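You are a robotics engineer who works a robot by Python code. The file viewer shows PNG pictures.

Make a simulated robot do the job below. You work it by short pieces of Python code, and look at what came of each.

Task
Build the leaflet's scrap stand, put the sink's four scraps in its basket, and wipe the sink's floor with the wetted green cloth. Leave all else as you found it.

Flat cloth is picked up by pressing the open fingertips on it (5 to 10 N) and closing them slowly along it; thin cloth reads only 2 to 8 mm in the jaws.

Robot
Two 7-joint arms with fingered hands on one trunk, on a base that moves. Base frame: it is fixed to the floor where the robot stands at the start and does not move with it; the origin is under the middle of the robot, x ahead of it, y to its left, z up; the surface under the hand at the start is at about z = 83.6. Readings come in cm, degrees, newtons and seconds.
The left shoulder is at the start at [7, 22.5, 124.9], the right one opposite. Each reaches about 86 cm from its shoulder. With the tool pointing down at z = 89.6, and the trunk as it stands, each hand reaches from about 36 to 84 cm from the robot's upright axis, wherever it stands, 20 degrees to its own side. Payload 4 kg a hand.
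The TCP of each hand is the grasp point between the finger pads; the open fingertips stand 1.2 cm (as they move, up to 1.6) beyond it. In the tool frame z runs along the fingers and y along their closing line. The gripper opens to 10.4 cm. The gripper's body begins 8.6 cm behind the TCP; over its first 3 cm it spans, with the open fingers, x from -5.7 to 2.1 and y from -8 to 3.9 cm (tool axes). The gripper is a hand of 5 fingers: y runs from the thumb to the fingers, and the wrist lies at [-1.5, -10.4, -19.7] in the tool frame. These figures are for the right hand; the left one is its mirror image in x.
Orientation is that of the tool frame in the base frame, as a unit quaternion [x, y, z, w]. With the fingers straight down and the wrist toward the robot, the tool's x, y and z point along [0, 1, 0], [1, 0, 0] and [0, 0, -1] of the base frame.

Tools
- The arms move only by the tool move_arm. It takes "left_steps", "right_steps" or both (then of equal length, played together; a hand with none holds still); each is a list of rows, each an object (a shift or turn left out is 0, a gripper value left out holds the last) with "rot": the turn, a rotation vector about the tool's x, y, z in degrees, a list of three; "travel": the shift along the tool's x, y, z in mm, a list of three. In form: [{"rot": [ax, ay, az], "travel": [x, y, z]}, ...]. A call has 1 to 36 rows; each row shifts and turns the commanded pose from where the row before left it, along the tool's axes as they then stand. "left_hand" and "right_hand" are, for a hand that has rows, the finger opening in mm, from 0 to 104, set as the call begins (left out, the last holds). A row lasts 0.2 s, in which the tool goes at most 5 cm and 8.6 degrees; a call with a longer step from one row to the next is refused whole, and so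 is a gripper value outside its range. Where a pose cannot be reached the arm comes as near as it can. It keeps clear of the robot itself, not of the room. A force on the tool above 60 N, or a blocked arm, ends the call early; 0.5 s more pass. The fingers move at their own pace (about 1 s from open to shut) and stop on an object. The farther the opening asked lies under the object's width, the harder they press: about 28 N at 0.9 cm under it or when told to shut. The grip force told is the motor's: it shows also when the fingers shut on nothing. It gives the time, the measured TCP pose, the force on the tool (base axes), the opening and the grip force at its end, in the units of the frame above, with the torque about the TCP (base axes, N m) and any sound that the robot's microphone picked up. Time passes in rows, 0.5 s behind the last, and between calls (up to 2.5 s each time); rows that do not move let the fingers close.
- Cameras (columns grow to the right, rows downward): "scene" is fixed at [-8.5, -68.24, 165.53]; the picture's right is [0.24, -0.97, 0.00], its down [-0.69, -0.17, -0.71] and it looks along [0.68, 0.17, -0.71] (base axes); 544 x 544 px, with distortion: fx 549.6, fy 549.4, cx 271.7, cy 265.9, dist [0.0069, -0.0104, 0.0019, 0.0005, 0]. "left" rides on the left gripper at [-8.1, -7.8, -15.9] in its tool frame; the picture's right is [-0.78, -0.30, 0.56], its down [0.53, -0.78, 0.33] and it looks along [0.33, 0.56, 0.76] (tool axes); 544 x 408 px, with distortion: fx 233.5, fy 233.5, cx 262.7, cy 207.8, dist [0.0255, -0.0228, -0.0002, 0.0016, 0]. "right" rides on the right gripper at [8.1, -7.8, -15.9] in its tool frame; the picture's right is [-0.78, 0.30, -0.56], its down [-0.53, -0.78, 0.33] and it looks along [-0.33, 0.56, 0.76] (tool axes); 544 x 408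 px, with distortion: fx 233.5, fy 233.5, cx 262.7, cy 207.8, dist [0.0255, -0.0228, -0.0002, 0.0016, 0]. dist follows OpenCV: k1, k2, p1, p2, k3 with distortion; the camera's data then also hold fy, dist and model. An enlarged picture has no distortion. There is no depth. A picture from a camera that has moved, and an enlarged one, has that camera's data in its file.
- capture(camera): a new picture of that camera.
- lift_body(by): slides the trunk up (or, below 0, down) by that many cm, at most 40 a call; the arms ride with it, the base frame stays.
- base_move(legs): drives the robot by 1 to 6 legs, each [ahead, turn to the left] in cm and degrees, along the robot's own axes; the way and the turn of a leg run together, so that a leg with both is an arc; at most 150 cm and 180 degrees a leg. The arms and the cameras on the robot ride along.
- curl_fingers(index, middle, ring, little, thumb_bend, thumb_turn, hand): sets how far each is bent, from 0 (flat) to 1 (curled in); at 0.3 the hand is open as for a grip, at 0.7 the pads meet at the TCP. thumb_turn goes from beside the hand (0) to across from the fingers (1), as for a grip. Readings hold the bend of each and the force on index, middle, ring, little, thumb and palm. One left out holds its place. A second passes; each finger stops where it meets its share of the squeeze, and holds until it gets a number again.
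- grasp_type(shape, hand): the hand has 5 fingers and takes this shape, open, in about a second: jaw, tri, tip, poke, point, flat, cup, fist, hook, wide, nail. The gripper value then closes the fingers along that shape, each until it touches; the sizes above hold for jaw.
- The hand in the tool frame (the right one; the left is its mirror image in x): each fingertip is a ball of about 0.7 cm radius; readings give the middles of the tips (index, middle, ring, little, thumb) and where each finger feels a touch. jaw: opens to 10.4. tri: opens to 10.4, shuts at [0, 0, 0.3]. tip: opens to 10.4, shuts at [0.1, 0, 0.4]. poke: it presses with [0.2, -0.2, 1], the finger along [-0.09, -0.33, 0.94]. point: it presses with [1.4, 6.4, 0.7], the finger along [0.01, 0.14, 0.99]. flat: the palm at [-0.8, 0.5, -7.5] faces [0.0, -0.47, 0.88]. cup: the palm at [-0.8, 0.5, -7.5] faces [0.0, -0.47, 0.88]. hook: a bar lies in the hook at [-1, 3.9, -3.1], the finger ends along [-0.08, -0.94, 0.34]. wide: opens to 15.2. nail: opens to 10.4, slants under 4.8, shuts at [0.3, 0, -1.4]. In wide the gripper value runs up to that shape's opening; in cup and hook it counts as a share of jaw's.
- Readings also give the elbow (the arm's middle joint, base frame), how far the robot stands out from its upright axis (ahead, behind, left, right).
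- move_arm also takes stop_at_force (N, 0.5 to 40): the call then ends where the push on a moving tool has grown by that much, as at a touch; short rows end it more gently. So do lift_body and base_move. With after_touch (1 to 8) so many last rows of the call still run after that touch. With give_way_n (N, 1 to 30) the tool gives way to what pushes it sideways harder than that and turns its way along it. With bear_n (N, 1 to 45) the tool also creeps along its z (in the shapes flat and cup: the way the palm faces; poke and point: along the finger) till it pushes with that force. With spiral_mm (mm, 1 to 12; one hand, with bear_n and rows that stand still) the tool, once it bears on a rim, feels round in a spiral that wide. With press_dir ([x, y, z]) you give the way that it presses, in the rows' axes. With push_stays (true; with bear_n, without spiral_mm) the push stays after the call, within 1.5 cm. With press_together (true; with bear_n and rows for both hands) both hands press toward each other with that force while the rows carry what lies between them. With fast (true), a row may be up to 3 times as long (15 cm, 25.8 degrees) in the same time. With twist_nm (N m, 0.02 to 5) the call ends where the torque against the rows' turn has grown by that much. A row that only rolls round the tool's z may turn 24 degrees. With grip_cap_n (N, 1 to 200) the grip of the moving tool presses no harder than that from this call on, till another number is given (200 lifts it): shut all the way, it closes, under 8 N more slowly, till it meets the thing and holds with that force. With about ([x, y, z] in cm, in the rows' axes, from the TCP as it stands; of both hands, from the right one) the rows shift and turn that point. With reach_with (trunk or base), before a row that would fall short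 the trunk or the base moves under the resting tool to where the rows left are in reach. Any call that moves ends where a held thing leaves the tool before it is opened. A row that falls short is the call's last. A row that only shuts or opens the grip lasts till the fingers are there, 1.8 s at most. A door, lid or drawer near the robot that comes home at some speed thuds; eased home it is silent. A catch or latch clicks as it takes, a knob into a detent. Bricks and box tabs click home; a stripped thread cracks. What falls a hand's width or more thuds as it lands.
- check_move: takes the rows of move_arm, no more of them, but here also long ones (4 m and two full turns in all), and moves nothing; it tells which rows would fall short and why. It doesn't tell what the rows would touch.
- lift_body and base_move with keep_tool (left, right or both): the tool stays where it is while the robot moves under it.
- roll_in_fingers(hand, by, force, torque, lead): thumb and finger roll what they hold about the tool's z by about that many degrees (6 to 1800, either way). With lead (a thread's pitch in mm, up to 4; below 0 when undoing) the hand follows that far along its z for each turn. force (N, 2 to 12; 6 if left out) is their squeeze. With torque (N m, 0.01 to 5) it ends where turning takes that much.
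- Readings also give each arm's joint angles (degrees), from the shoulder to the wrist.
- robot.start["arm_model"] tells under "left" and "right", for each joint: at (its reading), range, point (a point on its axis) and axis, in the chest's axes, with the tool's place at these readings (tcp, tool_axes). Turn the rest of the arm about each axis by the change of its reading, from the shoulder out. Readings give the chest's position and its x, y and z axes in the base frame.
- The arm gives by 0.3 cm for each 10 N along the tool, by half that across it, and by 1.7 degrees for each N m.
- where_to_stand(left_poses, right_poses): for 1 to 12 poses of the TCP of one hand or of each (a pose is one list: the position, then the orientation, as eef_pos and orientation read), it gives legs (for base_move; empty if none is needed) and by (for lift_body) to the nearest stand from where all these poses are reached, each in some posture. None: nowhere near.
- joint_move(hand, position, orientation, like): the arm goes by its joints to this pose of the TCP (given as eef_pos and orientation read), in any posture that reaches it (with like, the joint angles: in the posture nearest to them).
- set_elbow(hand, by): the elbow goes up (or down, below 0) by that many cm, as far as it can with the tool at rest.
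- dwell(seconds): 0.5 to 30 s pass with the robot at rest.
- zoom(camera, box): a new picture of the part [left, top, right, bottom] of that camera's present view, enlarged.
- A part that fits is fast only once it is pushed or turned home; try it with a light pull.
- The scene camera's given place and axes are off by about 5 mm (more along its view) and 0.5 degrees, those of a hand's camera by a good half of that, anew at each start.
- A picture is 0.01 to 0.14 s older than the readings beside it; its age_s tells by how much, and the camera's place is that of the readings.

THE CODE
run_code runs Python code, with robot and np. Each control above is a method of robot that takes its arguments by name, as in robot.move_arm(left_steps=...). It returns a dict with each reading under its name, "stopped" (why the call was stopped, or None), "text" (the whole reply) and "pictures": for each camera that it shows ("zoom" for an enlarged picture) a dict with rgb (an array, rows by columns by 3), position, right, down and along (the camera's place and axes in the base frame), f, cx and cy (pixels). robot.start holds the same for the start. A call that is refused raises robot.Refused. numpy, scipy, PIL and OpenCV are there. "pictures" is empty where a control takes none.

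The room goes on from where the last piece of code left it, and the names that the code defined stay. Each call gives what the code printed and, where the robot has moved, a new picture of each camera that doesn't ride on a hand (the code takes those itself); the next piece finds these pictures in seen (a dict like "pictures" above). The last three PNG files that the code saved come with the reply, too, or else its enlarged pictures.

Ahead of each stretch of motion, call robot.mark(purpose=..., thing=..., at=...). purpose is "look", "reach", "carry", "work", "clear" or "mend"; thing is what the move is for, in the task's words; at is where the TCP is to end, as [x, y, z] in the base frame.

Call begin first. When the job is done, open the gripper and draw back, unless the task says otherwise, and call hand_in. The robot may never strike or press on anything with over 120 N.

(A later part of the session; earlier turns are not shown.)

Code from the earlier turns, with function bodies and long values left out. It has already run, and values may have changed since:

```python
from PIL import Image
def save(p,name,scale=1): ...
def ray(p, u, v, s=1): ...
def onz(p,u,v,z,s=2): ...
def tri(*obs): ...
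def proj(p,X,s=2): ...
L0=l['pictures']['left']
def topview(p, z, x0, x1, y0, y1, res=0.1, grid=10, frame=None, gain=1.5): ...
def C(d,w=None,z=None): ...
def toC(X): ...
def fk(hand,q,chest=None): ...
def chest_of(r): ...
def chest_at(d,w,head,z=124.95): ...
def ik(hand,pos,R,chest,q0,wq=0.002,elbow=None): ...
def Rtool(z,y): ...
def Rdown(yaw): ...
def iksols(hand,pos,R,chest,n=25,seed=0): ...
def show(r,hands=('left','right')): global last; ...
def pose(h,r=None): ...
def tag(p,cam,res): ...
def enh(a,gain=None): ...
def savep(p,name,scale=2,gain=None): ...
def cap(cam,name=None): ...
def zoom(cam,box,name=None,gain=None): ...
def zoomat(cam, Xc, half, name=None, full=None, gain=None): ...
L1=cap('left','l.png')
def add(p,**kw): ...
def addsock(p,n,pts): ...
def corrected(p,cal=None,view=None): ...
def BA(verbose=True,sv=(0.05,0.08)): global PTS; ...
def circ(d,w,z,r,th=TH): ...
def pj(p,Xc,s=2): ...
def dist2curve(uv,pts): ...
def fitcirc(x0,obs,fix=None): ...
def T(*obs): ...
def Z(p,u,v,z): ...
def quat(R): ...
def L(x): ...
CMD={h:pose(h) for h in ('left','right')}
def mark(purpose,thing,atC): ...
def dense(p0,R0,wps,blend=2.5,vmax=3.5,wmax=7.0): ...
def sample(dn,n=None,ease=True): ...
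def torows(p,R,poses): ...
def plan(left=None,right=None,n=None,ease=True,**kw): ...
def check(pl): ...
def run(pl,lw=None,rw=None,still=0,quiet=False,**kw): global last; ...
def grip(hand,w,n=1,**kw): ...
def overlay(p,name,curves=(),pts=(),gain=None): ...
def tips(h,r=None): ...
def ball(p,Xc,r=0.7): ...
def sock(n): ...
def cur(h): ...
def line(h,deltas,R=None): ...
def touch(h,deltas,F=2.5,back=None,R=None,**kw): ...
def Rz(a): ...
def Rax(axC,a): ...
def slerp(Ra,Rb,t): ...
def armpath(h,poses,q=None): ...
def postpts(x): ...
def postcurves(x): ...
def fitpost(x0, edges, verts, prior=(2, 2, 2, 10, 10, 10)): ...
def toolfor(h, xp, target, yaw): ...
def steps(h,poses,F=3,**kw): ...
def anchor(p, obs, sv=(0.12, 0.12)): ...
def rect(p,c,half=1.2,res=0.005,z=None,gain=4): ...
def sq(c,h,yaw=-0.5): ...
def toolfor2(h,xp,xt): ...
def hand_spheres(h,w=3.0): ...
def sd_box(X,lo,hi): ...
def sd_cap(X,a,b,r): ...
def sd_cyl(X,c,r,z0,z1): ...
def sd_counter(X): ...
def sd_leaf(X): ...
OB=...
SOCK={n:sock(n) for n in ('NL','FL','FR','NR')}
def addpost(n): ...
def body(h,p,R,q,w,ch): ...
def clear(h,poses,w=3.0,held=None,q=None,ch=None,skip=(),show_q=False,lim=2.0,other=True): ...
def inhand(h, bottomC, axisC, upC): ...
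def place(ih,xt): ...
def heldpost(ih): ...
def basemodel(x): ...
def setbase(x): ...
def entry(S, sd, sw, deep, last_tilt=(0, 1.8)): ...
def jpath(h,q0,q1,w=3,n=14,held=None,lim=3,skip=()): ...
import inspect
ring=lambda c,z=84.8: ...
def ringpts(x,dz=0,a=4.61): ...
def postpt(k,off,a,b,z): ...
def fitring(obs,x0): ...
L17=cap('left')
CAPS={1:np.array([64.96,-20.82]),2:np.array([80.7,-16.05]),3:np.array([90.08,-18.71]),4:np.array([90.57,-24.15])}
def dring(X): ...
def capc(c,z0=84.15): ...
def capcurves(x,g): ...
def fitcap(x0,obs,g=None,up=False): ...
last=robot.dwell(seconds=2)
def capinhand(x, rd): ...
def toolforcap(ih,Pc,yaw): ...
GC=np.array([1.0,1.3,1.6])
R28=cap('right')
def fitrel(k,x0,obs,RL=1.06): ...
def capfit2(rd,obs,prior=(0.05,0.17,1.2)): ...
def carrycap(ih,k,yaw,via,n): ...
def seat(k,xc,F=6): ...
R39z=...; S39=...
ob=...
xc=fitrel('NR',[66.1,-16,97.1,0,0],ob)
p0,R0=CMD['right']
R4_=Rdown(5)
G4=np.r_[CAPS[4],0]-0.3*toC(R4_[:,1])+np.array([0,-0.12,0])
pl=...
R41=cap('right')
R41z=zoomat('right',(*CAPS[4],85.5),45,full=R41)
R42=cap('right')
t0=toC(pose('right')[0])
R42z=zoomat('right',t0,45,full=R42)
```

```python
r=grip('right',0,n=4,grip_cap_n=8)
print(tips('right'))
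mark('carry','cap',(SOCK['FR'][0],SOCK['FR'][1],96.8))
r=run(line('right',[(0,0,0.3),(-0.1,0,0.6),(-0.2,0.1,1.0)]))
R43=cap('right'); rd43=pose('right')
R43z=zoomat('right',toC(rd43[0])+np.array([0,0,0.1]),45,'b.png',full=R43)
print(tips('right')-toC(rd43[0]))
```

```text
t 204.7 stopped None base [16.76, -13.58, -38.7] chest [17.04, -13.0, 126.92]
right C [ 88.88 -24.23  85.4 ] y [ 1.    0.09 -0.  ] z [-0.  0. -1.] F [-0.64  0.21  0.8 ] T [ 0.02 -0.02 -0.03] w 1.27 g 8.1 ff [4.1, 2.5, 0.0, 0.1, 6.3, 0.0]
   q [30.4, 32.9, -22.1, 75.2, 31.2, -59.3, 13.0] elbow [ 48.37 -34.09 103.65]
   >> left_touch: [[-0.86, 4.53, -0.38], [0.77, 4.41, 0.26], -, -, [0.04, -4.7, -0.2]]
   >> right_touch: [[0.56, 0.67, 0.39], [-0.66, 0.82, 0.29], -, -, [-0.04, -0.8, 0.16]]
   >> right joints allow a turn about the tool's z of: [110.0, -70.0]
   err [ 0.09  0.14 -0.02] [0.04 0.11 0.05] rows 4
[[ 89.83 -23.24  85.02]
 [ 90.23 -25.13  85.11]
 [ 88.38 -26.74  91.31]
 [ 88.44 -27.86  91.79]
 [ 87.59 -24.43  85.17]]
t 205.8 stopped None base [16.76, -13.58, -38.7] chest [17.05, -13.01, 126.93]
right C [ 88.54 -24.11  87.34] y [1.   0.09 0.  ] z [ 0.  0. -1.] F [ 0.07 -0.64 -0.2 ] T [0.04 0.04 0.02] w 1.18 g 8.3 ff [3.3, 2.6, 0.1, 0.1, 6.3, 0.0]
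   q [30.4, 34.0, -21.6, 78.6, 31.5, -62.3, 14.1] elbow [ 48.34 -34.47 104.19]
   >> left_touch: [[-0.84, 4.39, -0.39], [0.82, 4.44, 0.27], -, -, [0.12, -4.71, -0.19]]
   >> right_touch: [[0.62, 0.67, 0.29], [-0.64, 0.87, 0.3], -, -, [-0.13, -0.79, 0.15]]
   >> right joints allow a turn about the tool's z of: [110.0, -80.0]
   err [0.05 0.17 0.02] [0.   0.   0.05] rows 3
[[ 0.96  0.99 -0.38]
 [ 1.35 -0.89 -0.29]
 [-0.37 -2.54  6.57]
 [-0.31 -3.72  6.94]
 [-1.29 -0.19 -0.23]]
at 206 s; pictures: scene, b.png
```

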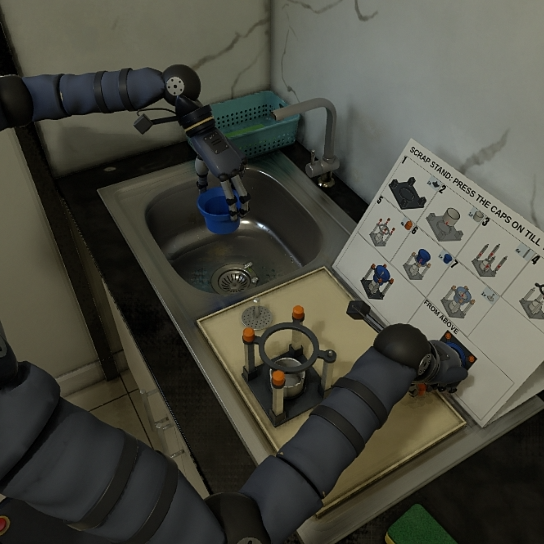

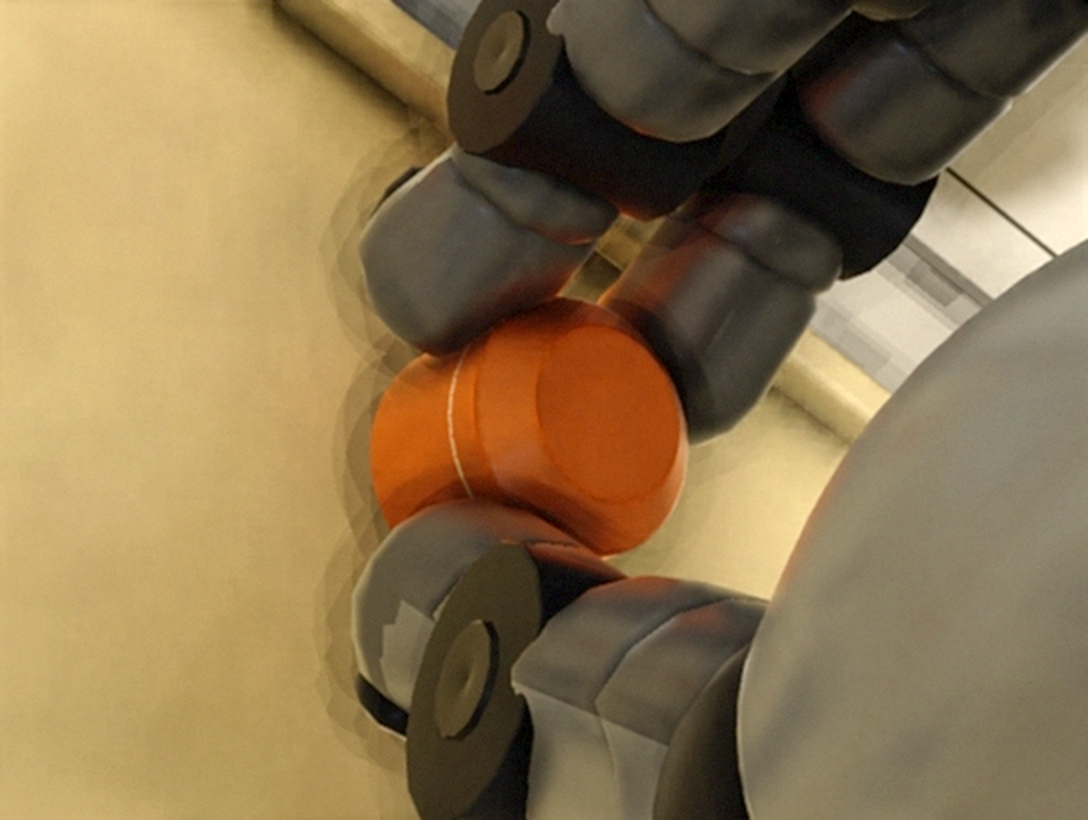

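```python
ih=capfit2(rd43,[(R43z,'b',[(415,357),(383,392),(371,440),(376,490),(391,527)]),(R43z,'s',[(467,348),(453,380),(450,420),(457,460),(471,497)]),(R43z,'t',[(537,405),(553,348),(598,324),(645,343),(676,388),(680,450),(660,487),(620,501),(566,470)]),(R43z,'e',[(565,297),(612,312),(688,450),(668,515),(615,554),(475,405)])],prior=(-0.1,0.1,1.25))
R44z,S44,L44=carrycap(ih,'FR',25,[((87,-23.3,92.5),0),((83.5,-21,97.6),0.35),((79,-18.2,99.7),0.8),((76,-16.5,99.5),1)],12)
```

```text
[ 88.63 -24.32  86.17   0.54   4.17] maxres 3.1 (array([-0.22,  0.08,  1.17]), array([-0.02,  0.07, -1.  ]))
[ 75.04 -15.99  98.31] [ 0.07  0.02 -1.  ]
0 [ 88.3 -24.2  88. ] [ 30.  35. -21.  80.  32. -63.  14.] 0.0 0.0 elb [ 48. -35. 104.]
4 [ 84.9 -21.9  95.6] [ 30.  39. -19.  96.  36. -75.  17.] 0.0 0.0 elb [ 48. -37. 105.]
8 [ 78.5 -17.9  99.6] [ 24.  44. -17. 113.  43. -78.  15.] 0.0 0.0 elb [ 45. -40. 106.]
9 [ 76.6 -16.8  99.4] [ 22.  44. -17. 117.  43. -78.  15.] 0.0 0.0 elb [ 44. -40. 105.]
clearances<1.8: {('postFR', 'tip'): (1.7, 9), ('postFR', 'held'): (1.5, 9), ('ring', 'tip'): (1.0, 9), ('ring', 'held'): (0.8, 9)}
every row is in reach
t 208.7 stopped None base [16.76, -13.59, -38.7] chest [17.04, -13.01, 126.93]
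right C [ 75.07 -15.82  98.31] y [0.91 0.42 0.07] z [ 0.07  0.02 -1.  ] F [-0.64  0.49  0.  ] T [-0.01 -0.01  0.02] w 1.18 g 8.0 ff [3.5, 2.7, 0.1, 0.1, 6.2, 0.0]
   q [18.9, 44.0, -17.3, 119.8, 41.1, -76.7, 16.2] elbow [ 42.85 -40.11 104.91]
   >> left_touch: [[-0.82, 4.36, -0.31], [0.83, 4.5, 0.29], -, -, [0.06, -4.7, -0.16]]
   >> right_touch: [[0.52, 0.59, 0.35], [-0.64, 0.78, 0.29], -, -, [-0.12, -0.88, 0.22]]
   >> right joints allow a turn about the tool's z of: [90.0, -200.0]
   err [0.03 0.17 0.  ] [ 0.26  0.18 -0.19] rows 12
at 209 s; pictures: scene, a.png, b.png, c.png
```

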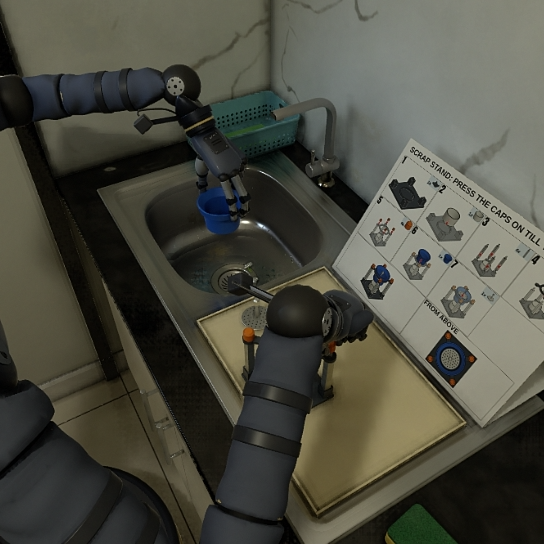

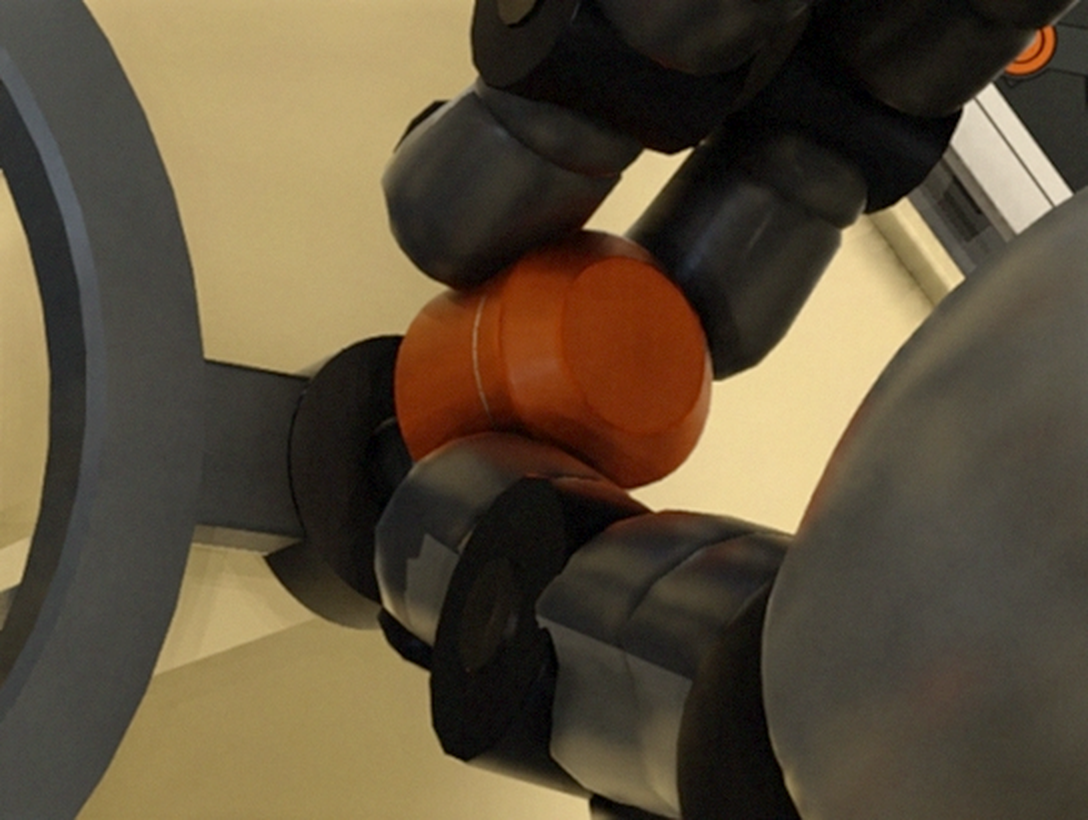

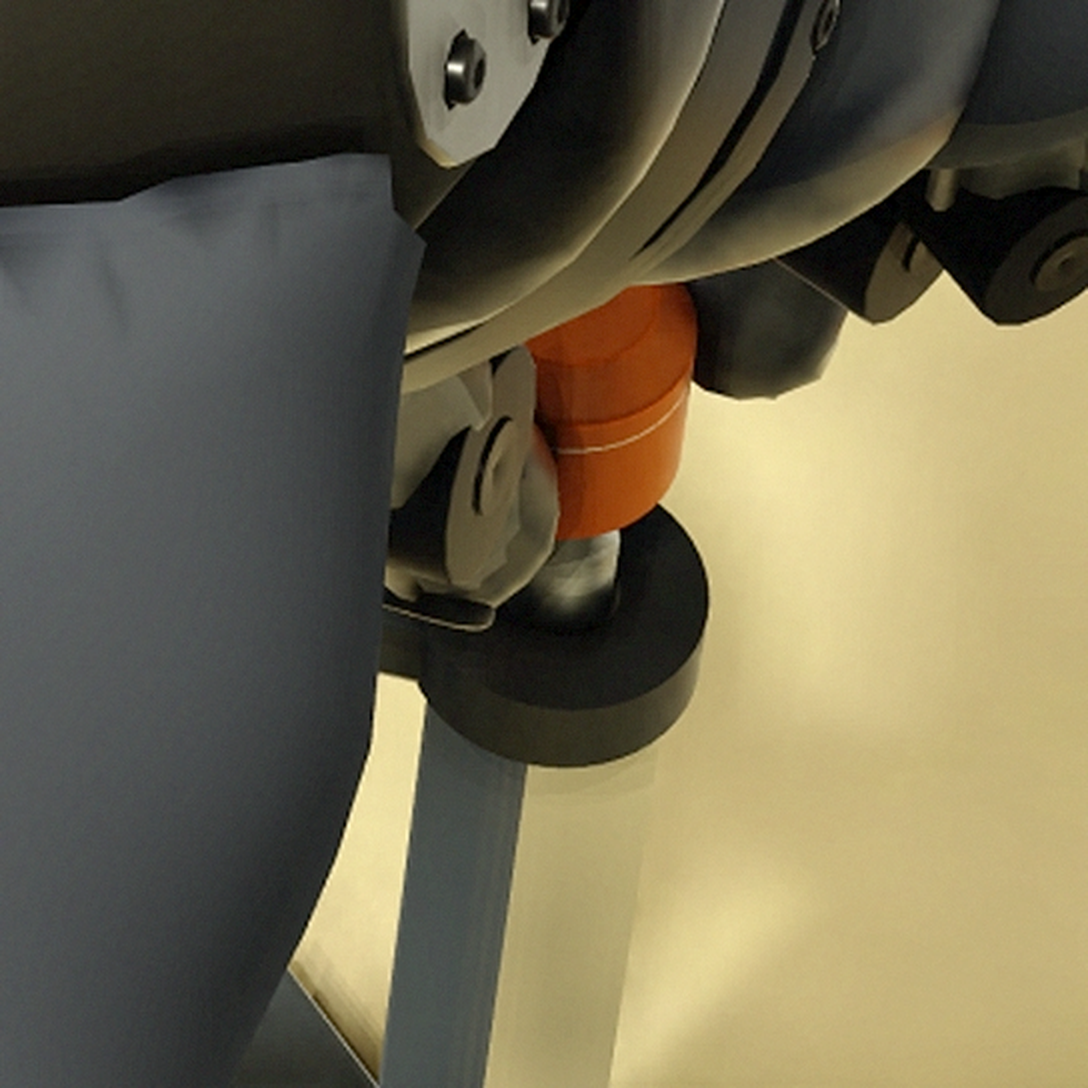

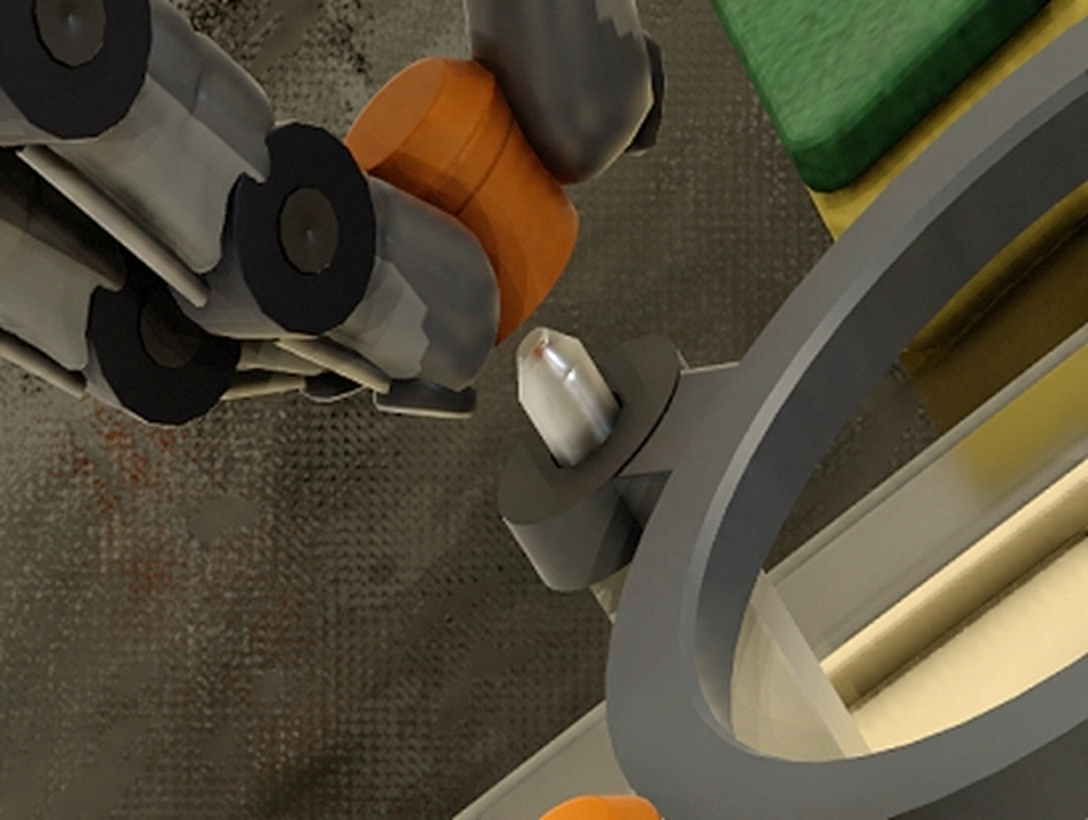

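```python
ob=[(R44z,'lt',[(400,336),(355,342),(308,380),(288,445),(302,525),(340,577),(378,602)]),(R44z,'lb',[(268,558),(300,600),(345,626)]),
(S44,'lt',[(660,505),(697,548),(709,600),(690,657),(640,697),(565,710),(500,696)]),(S44,'lb',[(690,700),(640,750),(565,767),(490,752),(440,712)]),
(S44,'b',[(558,539),(610,533),(655,507),(678,470)]),(S44,'s',[(555,452),(600,449),(650,428),(684,393)]),(S44,'t',[(540,360),(580,365),(625,347),(655,312)]),
(L44,'lt',[(500,500),(520,524),(560,511),(620,470),(665,410),(680,360),(660,337)]),(L44,'lb',[(550,585),(580,589)]),(L44,'pin',[(538,338)]),
(L44,'b',[(578,220),(565,266),(535,310),(500,342)]),(L44,'s',[(513,120),(500,155),(480,188),(457,214)]),(L44,'t',[(348,140),(375,98),(415,64),(443,62),(435,103),(405,143),(372,168)]),
(R44z,'b',[(440,292),(408,327),(395,378),(401,425),(414,462)]),(R44z,'s',[(485,298),(476,330),(475,360),(482,395),(491,420)]),(R44z,'t',[(562,335),(578,280),(622,257),(668,277),(700,321),(704,382),(684,420),(645,434),(590,403)])]
xc=fitrel('FR',[75.3,-16,97.1,0,0],ob)
if np.hypot(*(xc[:2]-SOCK['FR'][:2]))<0.6:
    r=seat('FR',xc)
    S45=zoomat('scene',(*SOCK['FR'][:2],97),25,'b.png')
    L45=zoomat('left',(*SOCK['FR'][:2],96.6),32,'c.png',full=L17)
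```

```text
cap [ 75.24 -15.9   97.16  -0.42   0.11] rel pin [-0.05  0.24  0.61] {'left208.7': array([-0.11, -0.18, -0.1 ]), 'right208.7': array([ 0.01,  0.04, -0.07]), 'scene': array([ 0.02, -0.02, -0.02])} maxres 6.0
t 210.6 stopped None base [16.76, -13.58, -38.7] chest [17.02, -12.96, 126.93]
right C [ 75.22 -16.08  96.74] y [0.91 0.42 0.07] z [ 0.07  0.02 -1.  ] F [0.28 0.57 3.1 ] T [ 0.04 -0.01 -0.01] w 1.03 g 8.3 ff [4.4, 4.6, 0.0, 0.0, 7.5, 0.0]
   q [17.0, 43.9, -17.4, 118.5, 40.1, -74.0, 15.4] elbow [ 42.29 -40.02 104.43]
   >> left_touch: [[-0.78, 4.35, -0.3], [0.85, 4.45, 0.3], -, -, [-0.03, -4.68, -0.18]]
   >> right_touch: [[0.55, 0.48, 0.39], [-0.58, 0.82, 0.32], -, -, [-0.05, -0.9, 0.12]]
   >> right joints allow a turn about the tool's z of: [70.0, -200.0]
   >> heard: snap
   cmd [ 75.1  -16.22  96.51]
at 211 s; pictures: scene, b.png, c.png
```

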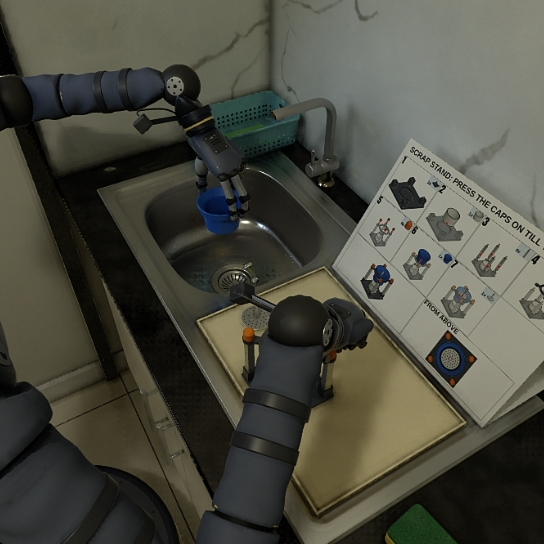

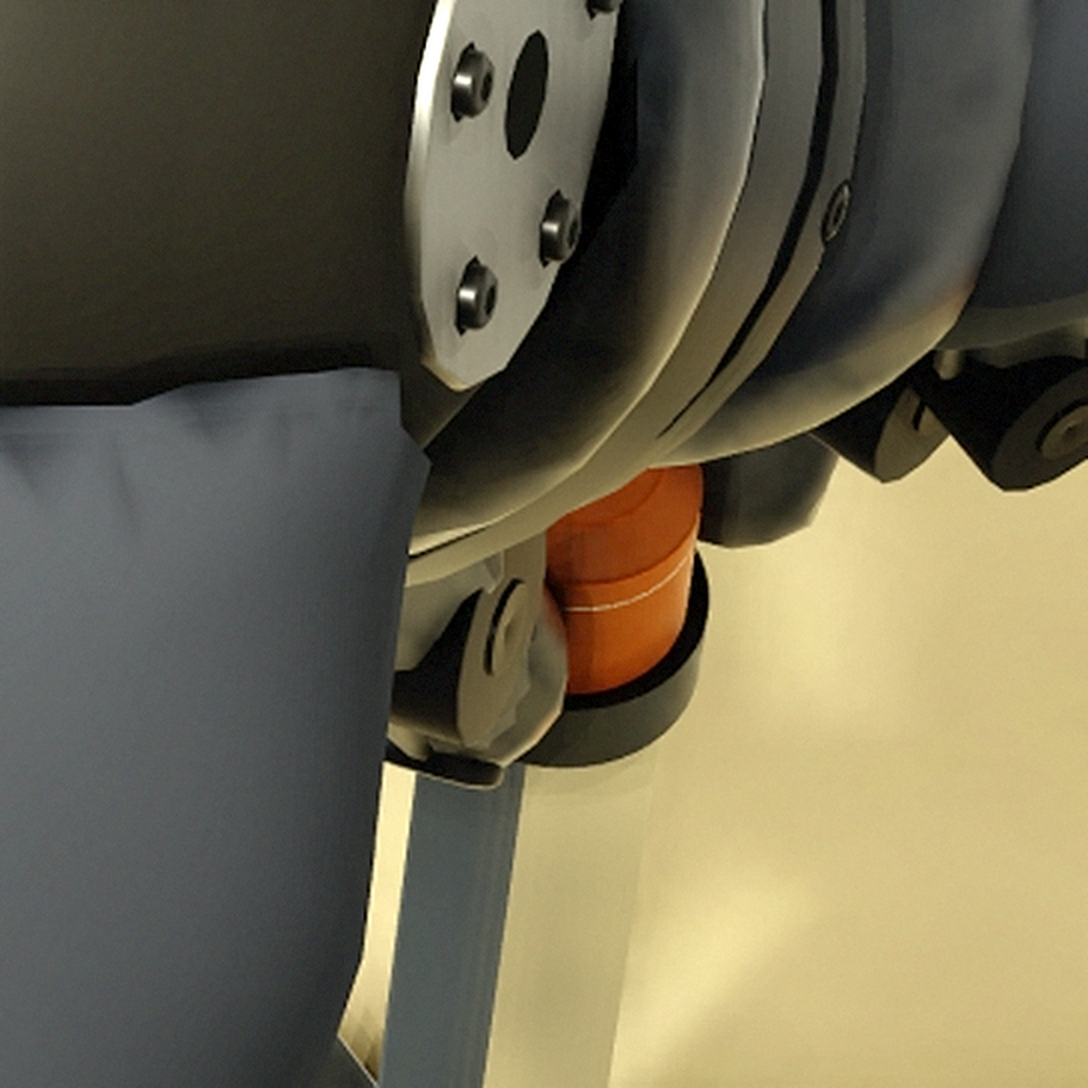

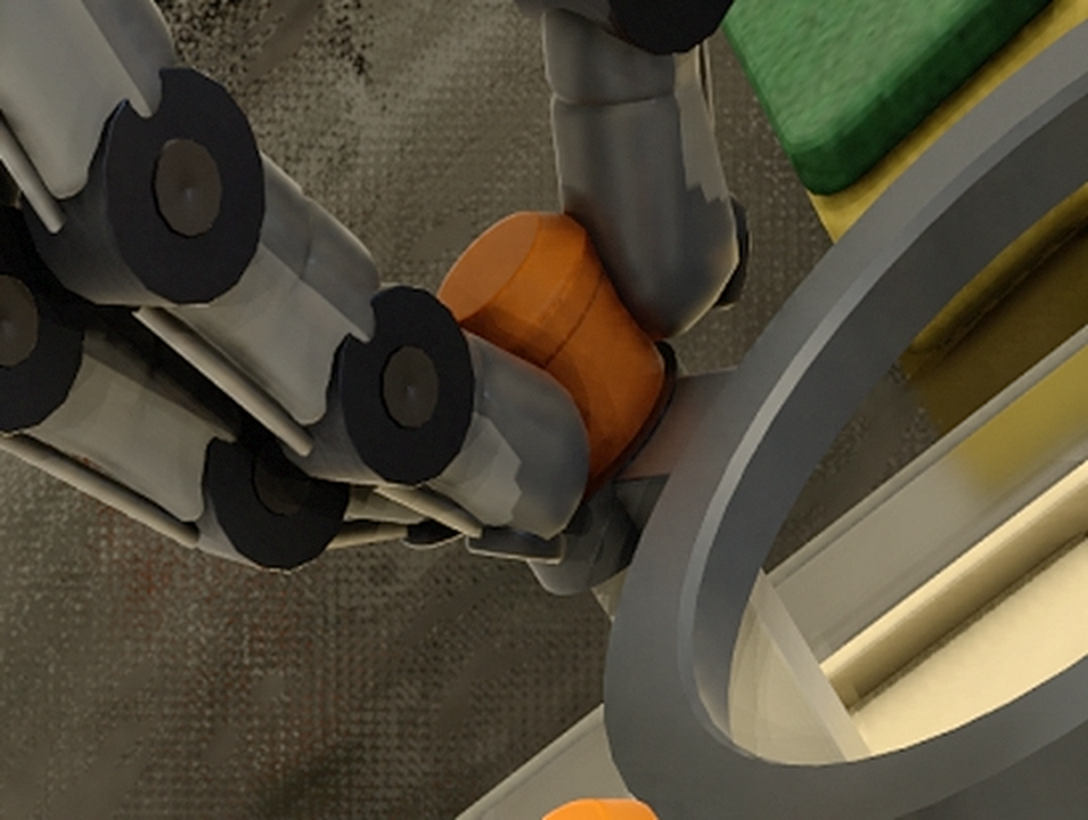

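```python
pics={k:v for k,v in globals().items() if isinstance(v,dict) and 'rgb' in v}
def sees(Xc):
    out=[]
    for k,p in pics.items():
        X=C(Xc); dv=X-np.array(p['position'])
        if dv@np.array(p['along'])<=0: continue
        u,v=proj(p,X)[0]; H,W=p['rgb'].shape[:2]
        if 0<u<2*W and 0<v<2*H and (dv@np.array(p['along']))/np.linalg.norm(dv)>0.5: out.append((k,int(u),int(v),round(float(np.linalg.norm(dv))),round(float(p['f']))))
    return out
print('bin',sees((8,48,20)))
print('floor',sees((25,50,0)))
print('lever',sees((105.4,33.5,92)))
print('cloth',sees((100,60,85)))
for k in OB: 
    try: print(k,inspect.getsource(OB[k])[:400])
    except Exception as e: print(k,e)
```

```text
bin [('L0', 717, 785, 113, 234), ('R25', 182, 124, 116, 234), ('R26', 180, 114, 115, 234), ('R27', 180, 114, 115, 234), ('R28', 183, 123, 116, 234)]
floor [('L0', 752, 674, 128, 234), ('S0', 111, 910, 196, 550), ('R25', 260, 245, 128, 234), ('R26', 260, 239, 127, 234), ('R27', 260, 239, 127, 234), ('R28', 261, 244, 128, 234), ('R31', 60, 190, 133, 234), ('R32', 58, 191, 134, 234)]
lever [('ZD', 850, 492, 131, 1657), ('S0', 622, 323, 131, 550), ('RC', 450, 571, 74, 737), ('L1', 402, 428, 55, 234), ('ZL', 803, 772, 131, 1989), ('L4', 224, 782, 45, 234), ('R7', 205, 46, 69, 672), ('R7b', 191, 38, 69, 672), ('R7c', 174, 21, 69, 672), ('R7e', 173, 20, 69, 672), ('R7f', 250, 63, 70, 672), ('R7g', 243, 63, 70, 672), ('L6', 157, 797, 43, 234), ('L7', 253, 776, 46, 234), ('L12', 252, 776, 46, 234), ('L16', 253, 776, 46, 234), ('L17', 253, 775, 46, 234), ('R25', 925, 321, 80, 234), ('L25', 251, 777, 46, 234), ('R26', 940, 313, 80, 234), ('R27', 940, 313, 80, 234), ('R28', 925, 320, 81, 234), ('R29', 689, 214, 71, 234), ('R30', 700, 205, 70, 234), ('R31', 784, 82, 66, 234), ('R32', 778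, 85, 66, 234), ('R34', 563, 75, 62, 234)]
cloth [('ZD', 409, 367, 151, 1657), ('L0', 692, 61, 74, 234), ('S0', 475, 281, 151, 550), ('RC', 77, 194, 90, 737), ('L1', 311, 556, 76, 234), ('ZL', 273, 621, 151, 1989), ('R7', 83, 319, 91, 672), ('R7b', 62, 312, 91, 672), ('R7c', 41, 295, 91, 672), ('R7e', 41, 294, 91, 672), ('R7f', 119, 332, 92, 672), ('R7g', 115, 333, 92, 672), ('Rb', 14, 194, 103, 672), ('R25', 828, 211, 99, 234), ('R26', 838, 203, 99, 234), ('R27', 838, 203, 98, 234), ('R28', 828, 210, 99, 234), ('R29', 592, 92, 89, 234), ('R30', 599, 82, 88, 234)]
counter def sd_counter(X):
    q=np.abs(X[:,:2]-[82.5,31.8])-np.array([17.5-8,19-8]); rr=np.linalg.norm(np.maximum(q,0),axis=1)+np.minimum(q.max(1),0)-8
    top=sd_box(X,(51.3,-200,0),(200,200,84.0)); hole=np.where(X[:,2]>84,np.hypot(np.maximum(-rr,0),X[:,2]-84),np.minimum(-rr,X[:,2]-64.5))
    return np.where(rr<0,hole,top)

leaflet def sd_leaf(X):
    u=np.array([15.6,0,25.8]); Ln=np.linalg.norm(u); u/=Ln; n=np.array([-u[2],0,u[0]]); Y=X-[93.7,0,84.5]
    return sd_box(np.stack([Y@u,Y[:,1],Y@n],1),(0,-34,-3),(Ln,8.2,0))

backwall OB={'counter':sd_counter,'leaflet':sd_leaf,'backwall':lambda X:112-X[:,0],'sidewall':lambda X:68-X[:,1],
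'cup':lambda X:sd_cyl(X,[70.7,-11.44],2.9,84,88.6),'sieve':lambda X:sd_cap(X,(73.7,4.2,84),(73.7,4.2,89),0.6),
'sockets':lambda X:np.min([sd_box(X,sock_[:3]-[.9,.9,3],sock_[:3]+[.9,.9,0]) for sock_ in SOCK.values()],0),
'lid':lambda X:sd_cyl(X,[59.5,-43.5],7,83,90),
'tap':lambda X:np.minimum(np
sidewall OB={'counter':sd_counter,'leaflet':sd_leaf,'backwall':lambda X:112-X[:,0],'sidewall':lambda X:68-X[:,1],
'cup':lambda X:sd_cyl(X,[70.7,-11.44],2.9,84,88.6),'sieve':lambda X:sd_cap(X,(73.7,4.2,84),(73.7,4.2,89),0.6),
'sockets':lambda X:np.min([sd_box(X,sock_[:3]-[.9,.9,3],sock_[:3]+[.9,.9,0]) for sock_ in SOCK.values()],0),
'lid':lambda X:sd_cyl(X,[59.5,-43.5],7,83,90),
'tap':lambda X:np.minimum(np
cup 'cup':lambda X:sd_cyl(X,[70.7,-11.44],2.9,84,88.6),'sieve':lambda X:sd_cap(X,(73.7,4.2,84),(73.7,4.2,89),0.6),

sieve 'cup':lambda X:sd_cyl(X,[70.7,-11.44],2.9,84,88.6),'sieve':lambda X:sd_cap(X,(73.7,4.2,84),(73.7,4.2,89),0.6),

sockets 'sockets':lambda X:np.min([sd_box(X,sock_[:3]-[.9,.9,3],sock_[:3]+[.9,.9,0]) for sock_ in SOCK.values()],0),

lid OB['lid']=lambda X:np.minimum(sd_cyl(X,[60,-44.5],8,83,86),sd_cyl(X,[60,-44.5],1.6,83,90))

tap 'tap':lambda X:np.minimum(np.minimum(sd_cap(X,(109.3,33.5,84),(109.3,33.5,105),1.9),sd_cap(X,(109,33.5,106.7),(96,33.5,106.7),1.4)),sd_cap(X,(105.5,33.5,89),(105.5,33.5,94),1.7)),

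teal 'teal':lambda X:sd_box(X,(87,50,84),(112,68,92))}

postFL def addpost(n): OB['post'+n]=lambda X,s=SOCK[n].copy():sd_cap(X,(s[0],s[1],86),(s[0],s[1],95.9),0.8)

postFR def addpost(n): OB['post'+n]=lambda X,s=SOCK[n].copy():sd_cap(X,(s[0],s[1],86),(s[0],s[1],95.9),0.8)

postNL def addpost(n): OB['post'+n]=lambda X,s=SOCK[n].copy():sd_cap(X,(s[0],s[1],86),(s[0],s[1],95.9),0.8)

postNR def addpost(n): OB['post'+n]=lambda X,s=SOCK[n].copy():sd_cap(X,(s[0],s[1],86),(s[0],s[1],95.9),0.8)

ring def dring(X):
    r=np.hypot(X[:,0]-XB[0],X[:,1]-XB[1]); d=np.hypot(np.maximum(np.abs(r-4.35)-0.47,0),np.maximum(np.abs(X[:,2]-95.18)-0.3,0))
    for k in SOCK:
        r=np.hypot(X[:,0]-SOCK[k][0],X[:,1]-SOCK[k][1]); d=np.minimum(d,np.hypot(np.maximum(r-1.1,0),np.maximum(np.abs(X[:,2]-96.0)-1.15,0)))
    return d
at 211 s; pictures: none, as the robot has not moved
```

```python
overlay(R28,'a.png',[circ(21.5,22,0,27),circ(21.5,2.2,0,27),circ(21.5,22,30,27)],[(0,44,0),(10,44,0)],gain=1.5)
overlay(L0,'b.png',[circ(21.5,22,0,27),circ(21.5,2.2,0,27)],[(0,44,0),(10,44,0)],gain=1.3)
savep(L1,'c.png')
print({k:v for k,v in last.items() if k not in ('text','pictures') and not k.startswith(('left','right'))})
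```

```text
{'stopped': None, 'time_s': 210.6, 'trunk travel left (down, up)': [-76.5, 17.5], 'robot x, y, heading': [16.76, -13.58, -38.7], 'stands out': [63.0, 27.0, 49.7, 53.0], 'chest position': [17.02, -12.96, 126.93], 'chest axes': [[0.7832, -0.6218, 0.0003], [0.6218, 0.7832, -0.0002], [-0.0001, 0.0003, 1.0]], 'heard': 'snap'}
at 211 s; pictures: a.png, b.png, c.png
```

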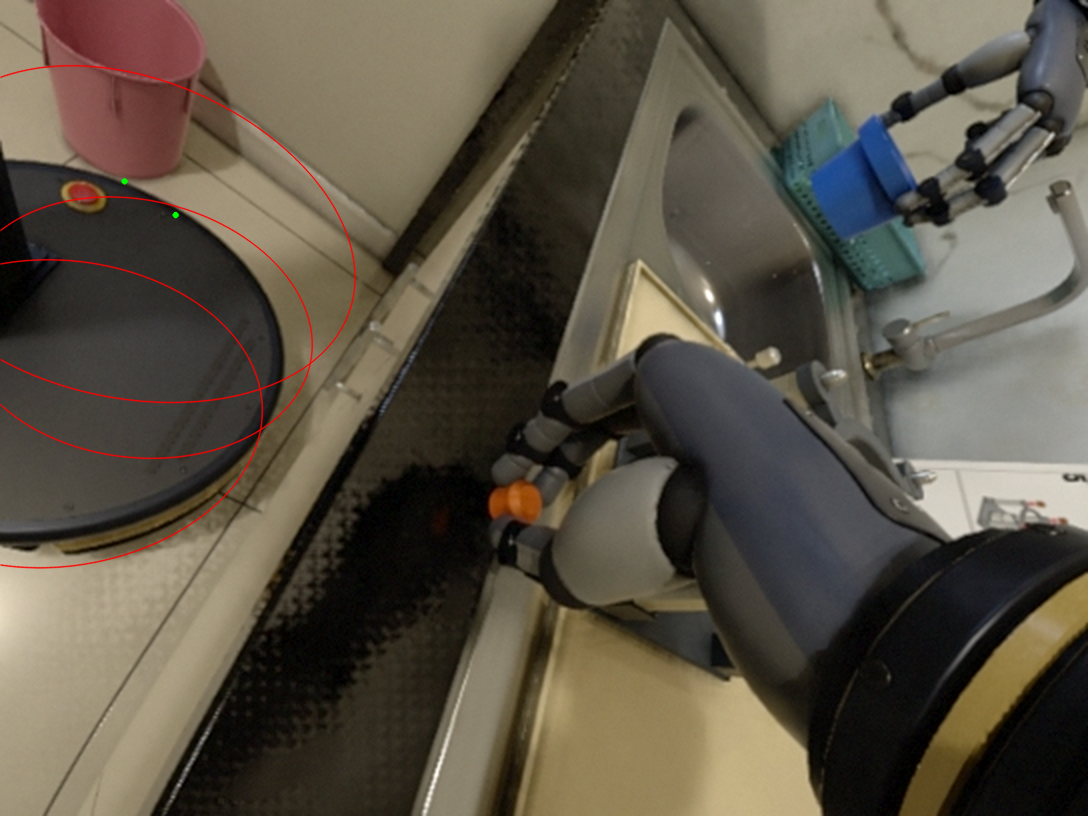

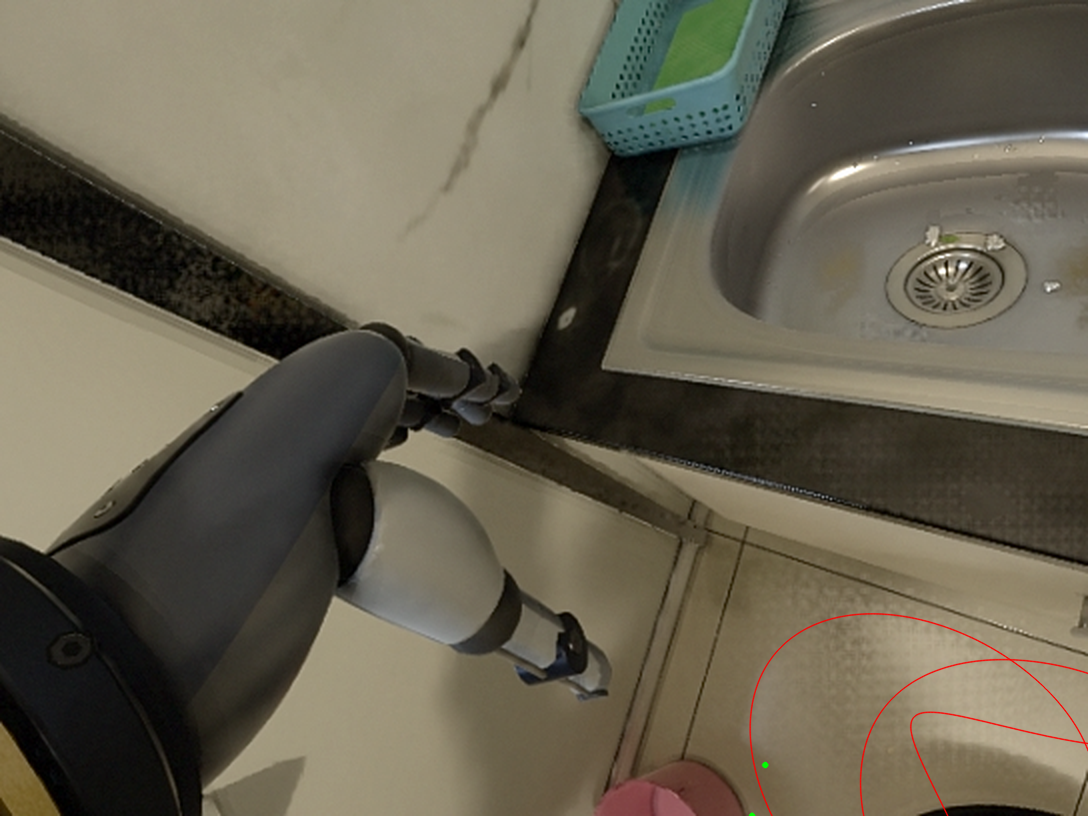

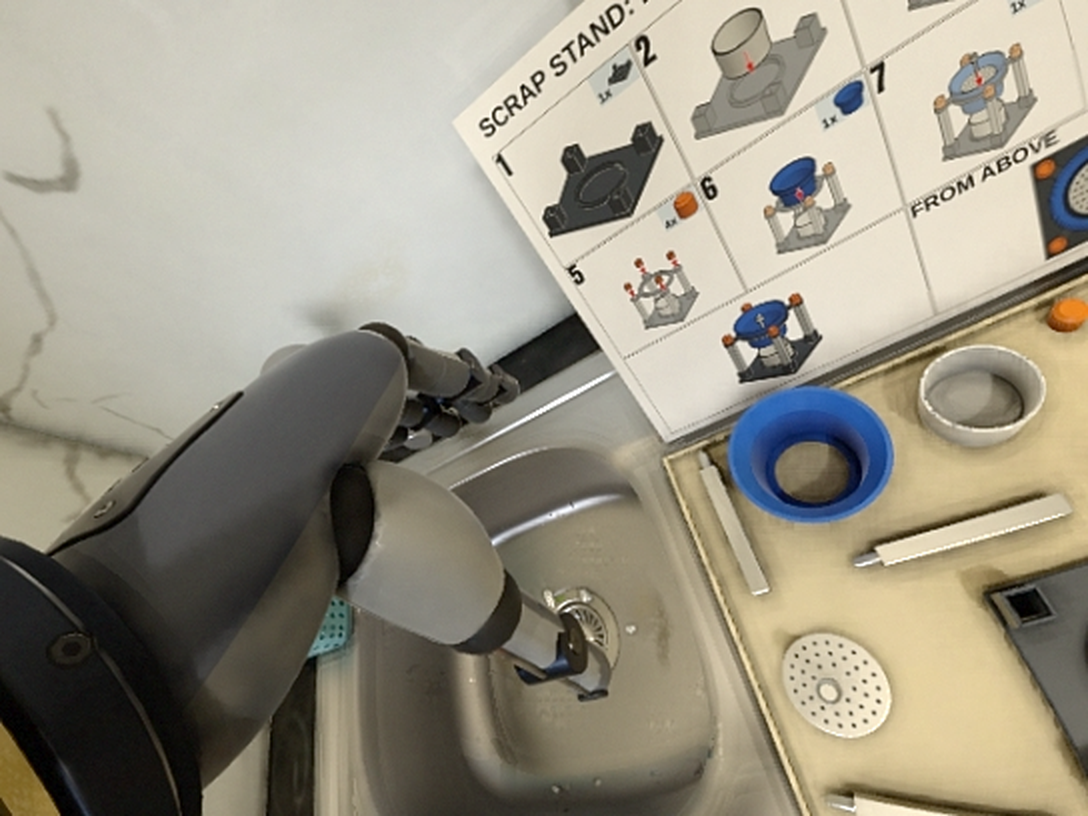

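```python
for uv in [(63,135),(85,160),(135,179),(170,172),(184,150)]: print('bottom',Z(R28,*uv,0))
for uv in [(683,760),(715,772),(738,795),(745,815),(640,780)]: print('L0 bottom',Z(L0,*uv,0))
for z in (24,28,32):
    print(z,[Z(R28,*uv,z).round(0) for uv in [(40,20),(75,62),(140,82),(190,78),(206,48),(175,0)]],[Z(L0,*uv,z).round(0) for uv in [(597,812),(640,780),(680,798)]])
for z in (10,15,20,25): print('base top',z,fitcirc([21.5,2.2,z,27],[(R28,[(0,160),(120,180),(220,245),(283,355),(255,445),(170,515),(40,543)])],fix={2:z}))
print('wall foot',Z(R28,200,130,0),Z(R28,385,272,0),Z(L0,610,790,0),Z(L0,690,520,0))
im=Image.fromarray(enh(R28['rgb'],1.4)).crop((420,70,544,200)).resize((992,1040),Image.LANCZOS); im.save('a.png')
S46=zoomat('scene',(105.4,33.5,92),32,'b.png')
L46=zoomat('left',(105.4,33.5,90),40,'c.png',full=L17)
```

```text
bottom [-12.3   45.04   0.  ]
bottom [-6.7  43.04  0.  ]
bottom [ 0.86 45.83  0.  ]
bottom [ 3.59 52.26  0.  ]
bottom [ 1.96 59.32  0.  ]
L0 bottom [ 1.91 58.99  0.  ]
L0 bottom [ 3.42 52.35  0.  ]
L0 bottom [ 1.95 47.2   0.  ]
L0 bottom [-0.68 45.12  0.  ]
L0 bottom [-7.1  66.55  0.  ]
24 [array([-14.,  45.,  24.]), array([-6., 42., 24.]), array([ 1., 47., 24.]), array([ 5., 54., 24.]), array([ 2., 63., 24.]), array([-7., 68., 24.])] [array([-7., 66., 24.]), array([ 3., 60., 24.]), array([ 4., 53., 24.])]
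28 [array([-11.,  41.,  28.]), array([-3., 39., 28.]), array([ 4., 43., 28.]), array([ 7., 50., 28.]), array([ 4., 59., 28.]), array([-4., 63., 28.])] [array([-5., 65., 28.]), array([ 5., 59., 28.]), array([ 6., 52., 28.])]
32 [array([-8., 38., 32.]), array([-0., 35., 32.]), array([ 6., 39., 32.]), array([ 9., 46., 32.]), array([ 7., 54., 32.]), array([-2., 59., 32.])] [array([-3., 63., 32.]), array([ 6., 58., 32.]), array([ 8., 51., 32.])]
base top 10 (array([15.82,  6.97, 10.  , 31.77]), np.float64(3.8781437329223225))
base top 15 (array([17.6 ,  5.36, 15.  , 30.06]), np.float64(3.8781436084547507))
base top 20 (array([19.37,  3.75, 20.  , 28.35]), np.float64(3.878143660344577))
base top 25 (array([21.15,  2.15, 25.  , 26.64]), np.float64(3.8781434371848413))
wall foot [ 0.75 66.72  0.  ] [49.38 65.17  0.  ] [-13.01  72.37   0.  ] [53.21 72.    0.  ]
at 211 s; pictures: a.png, b.png, c.png
```

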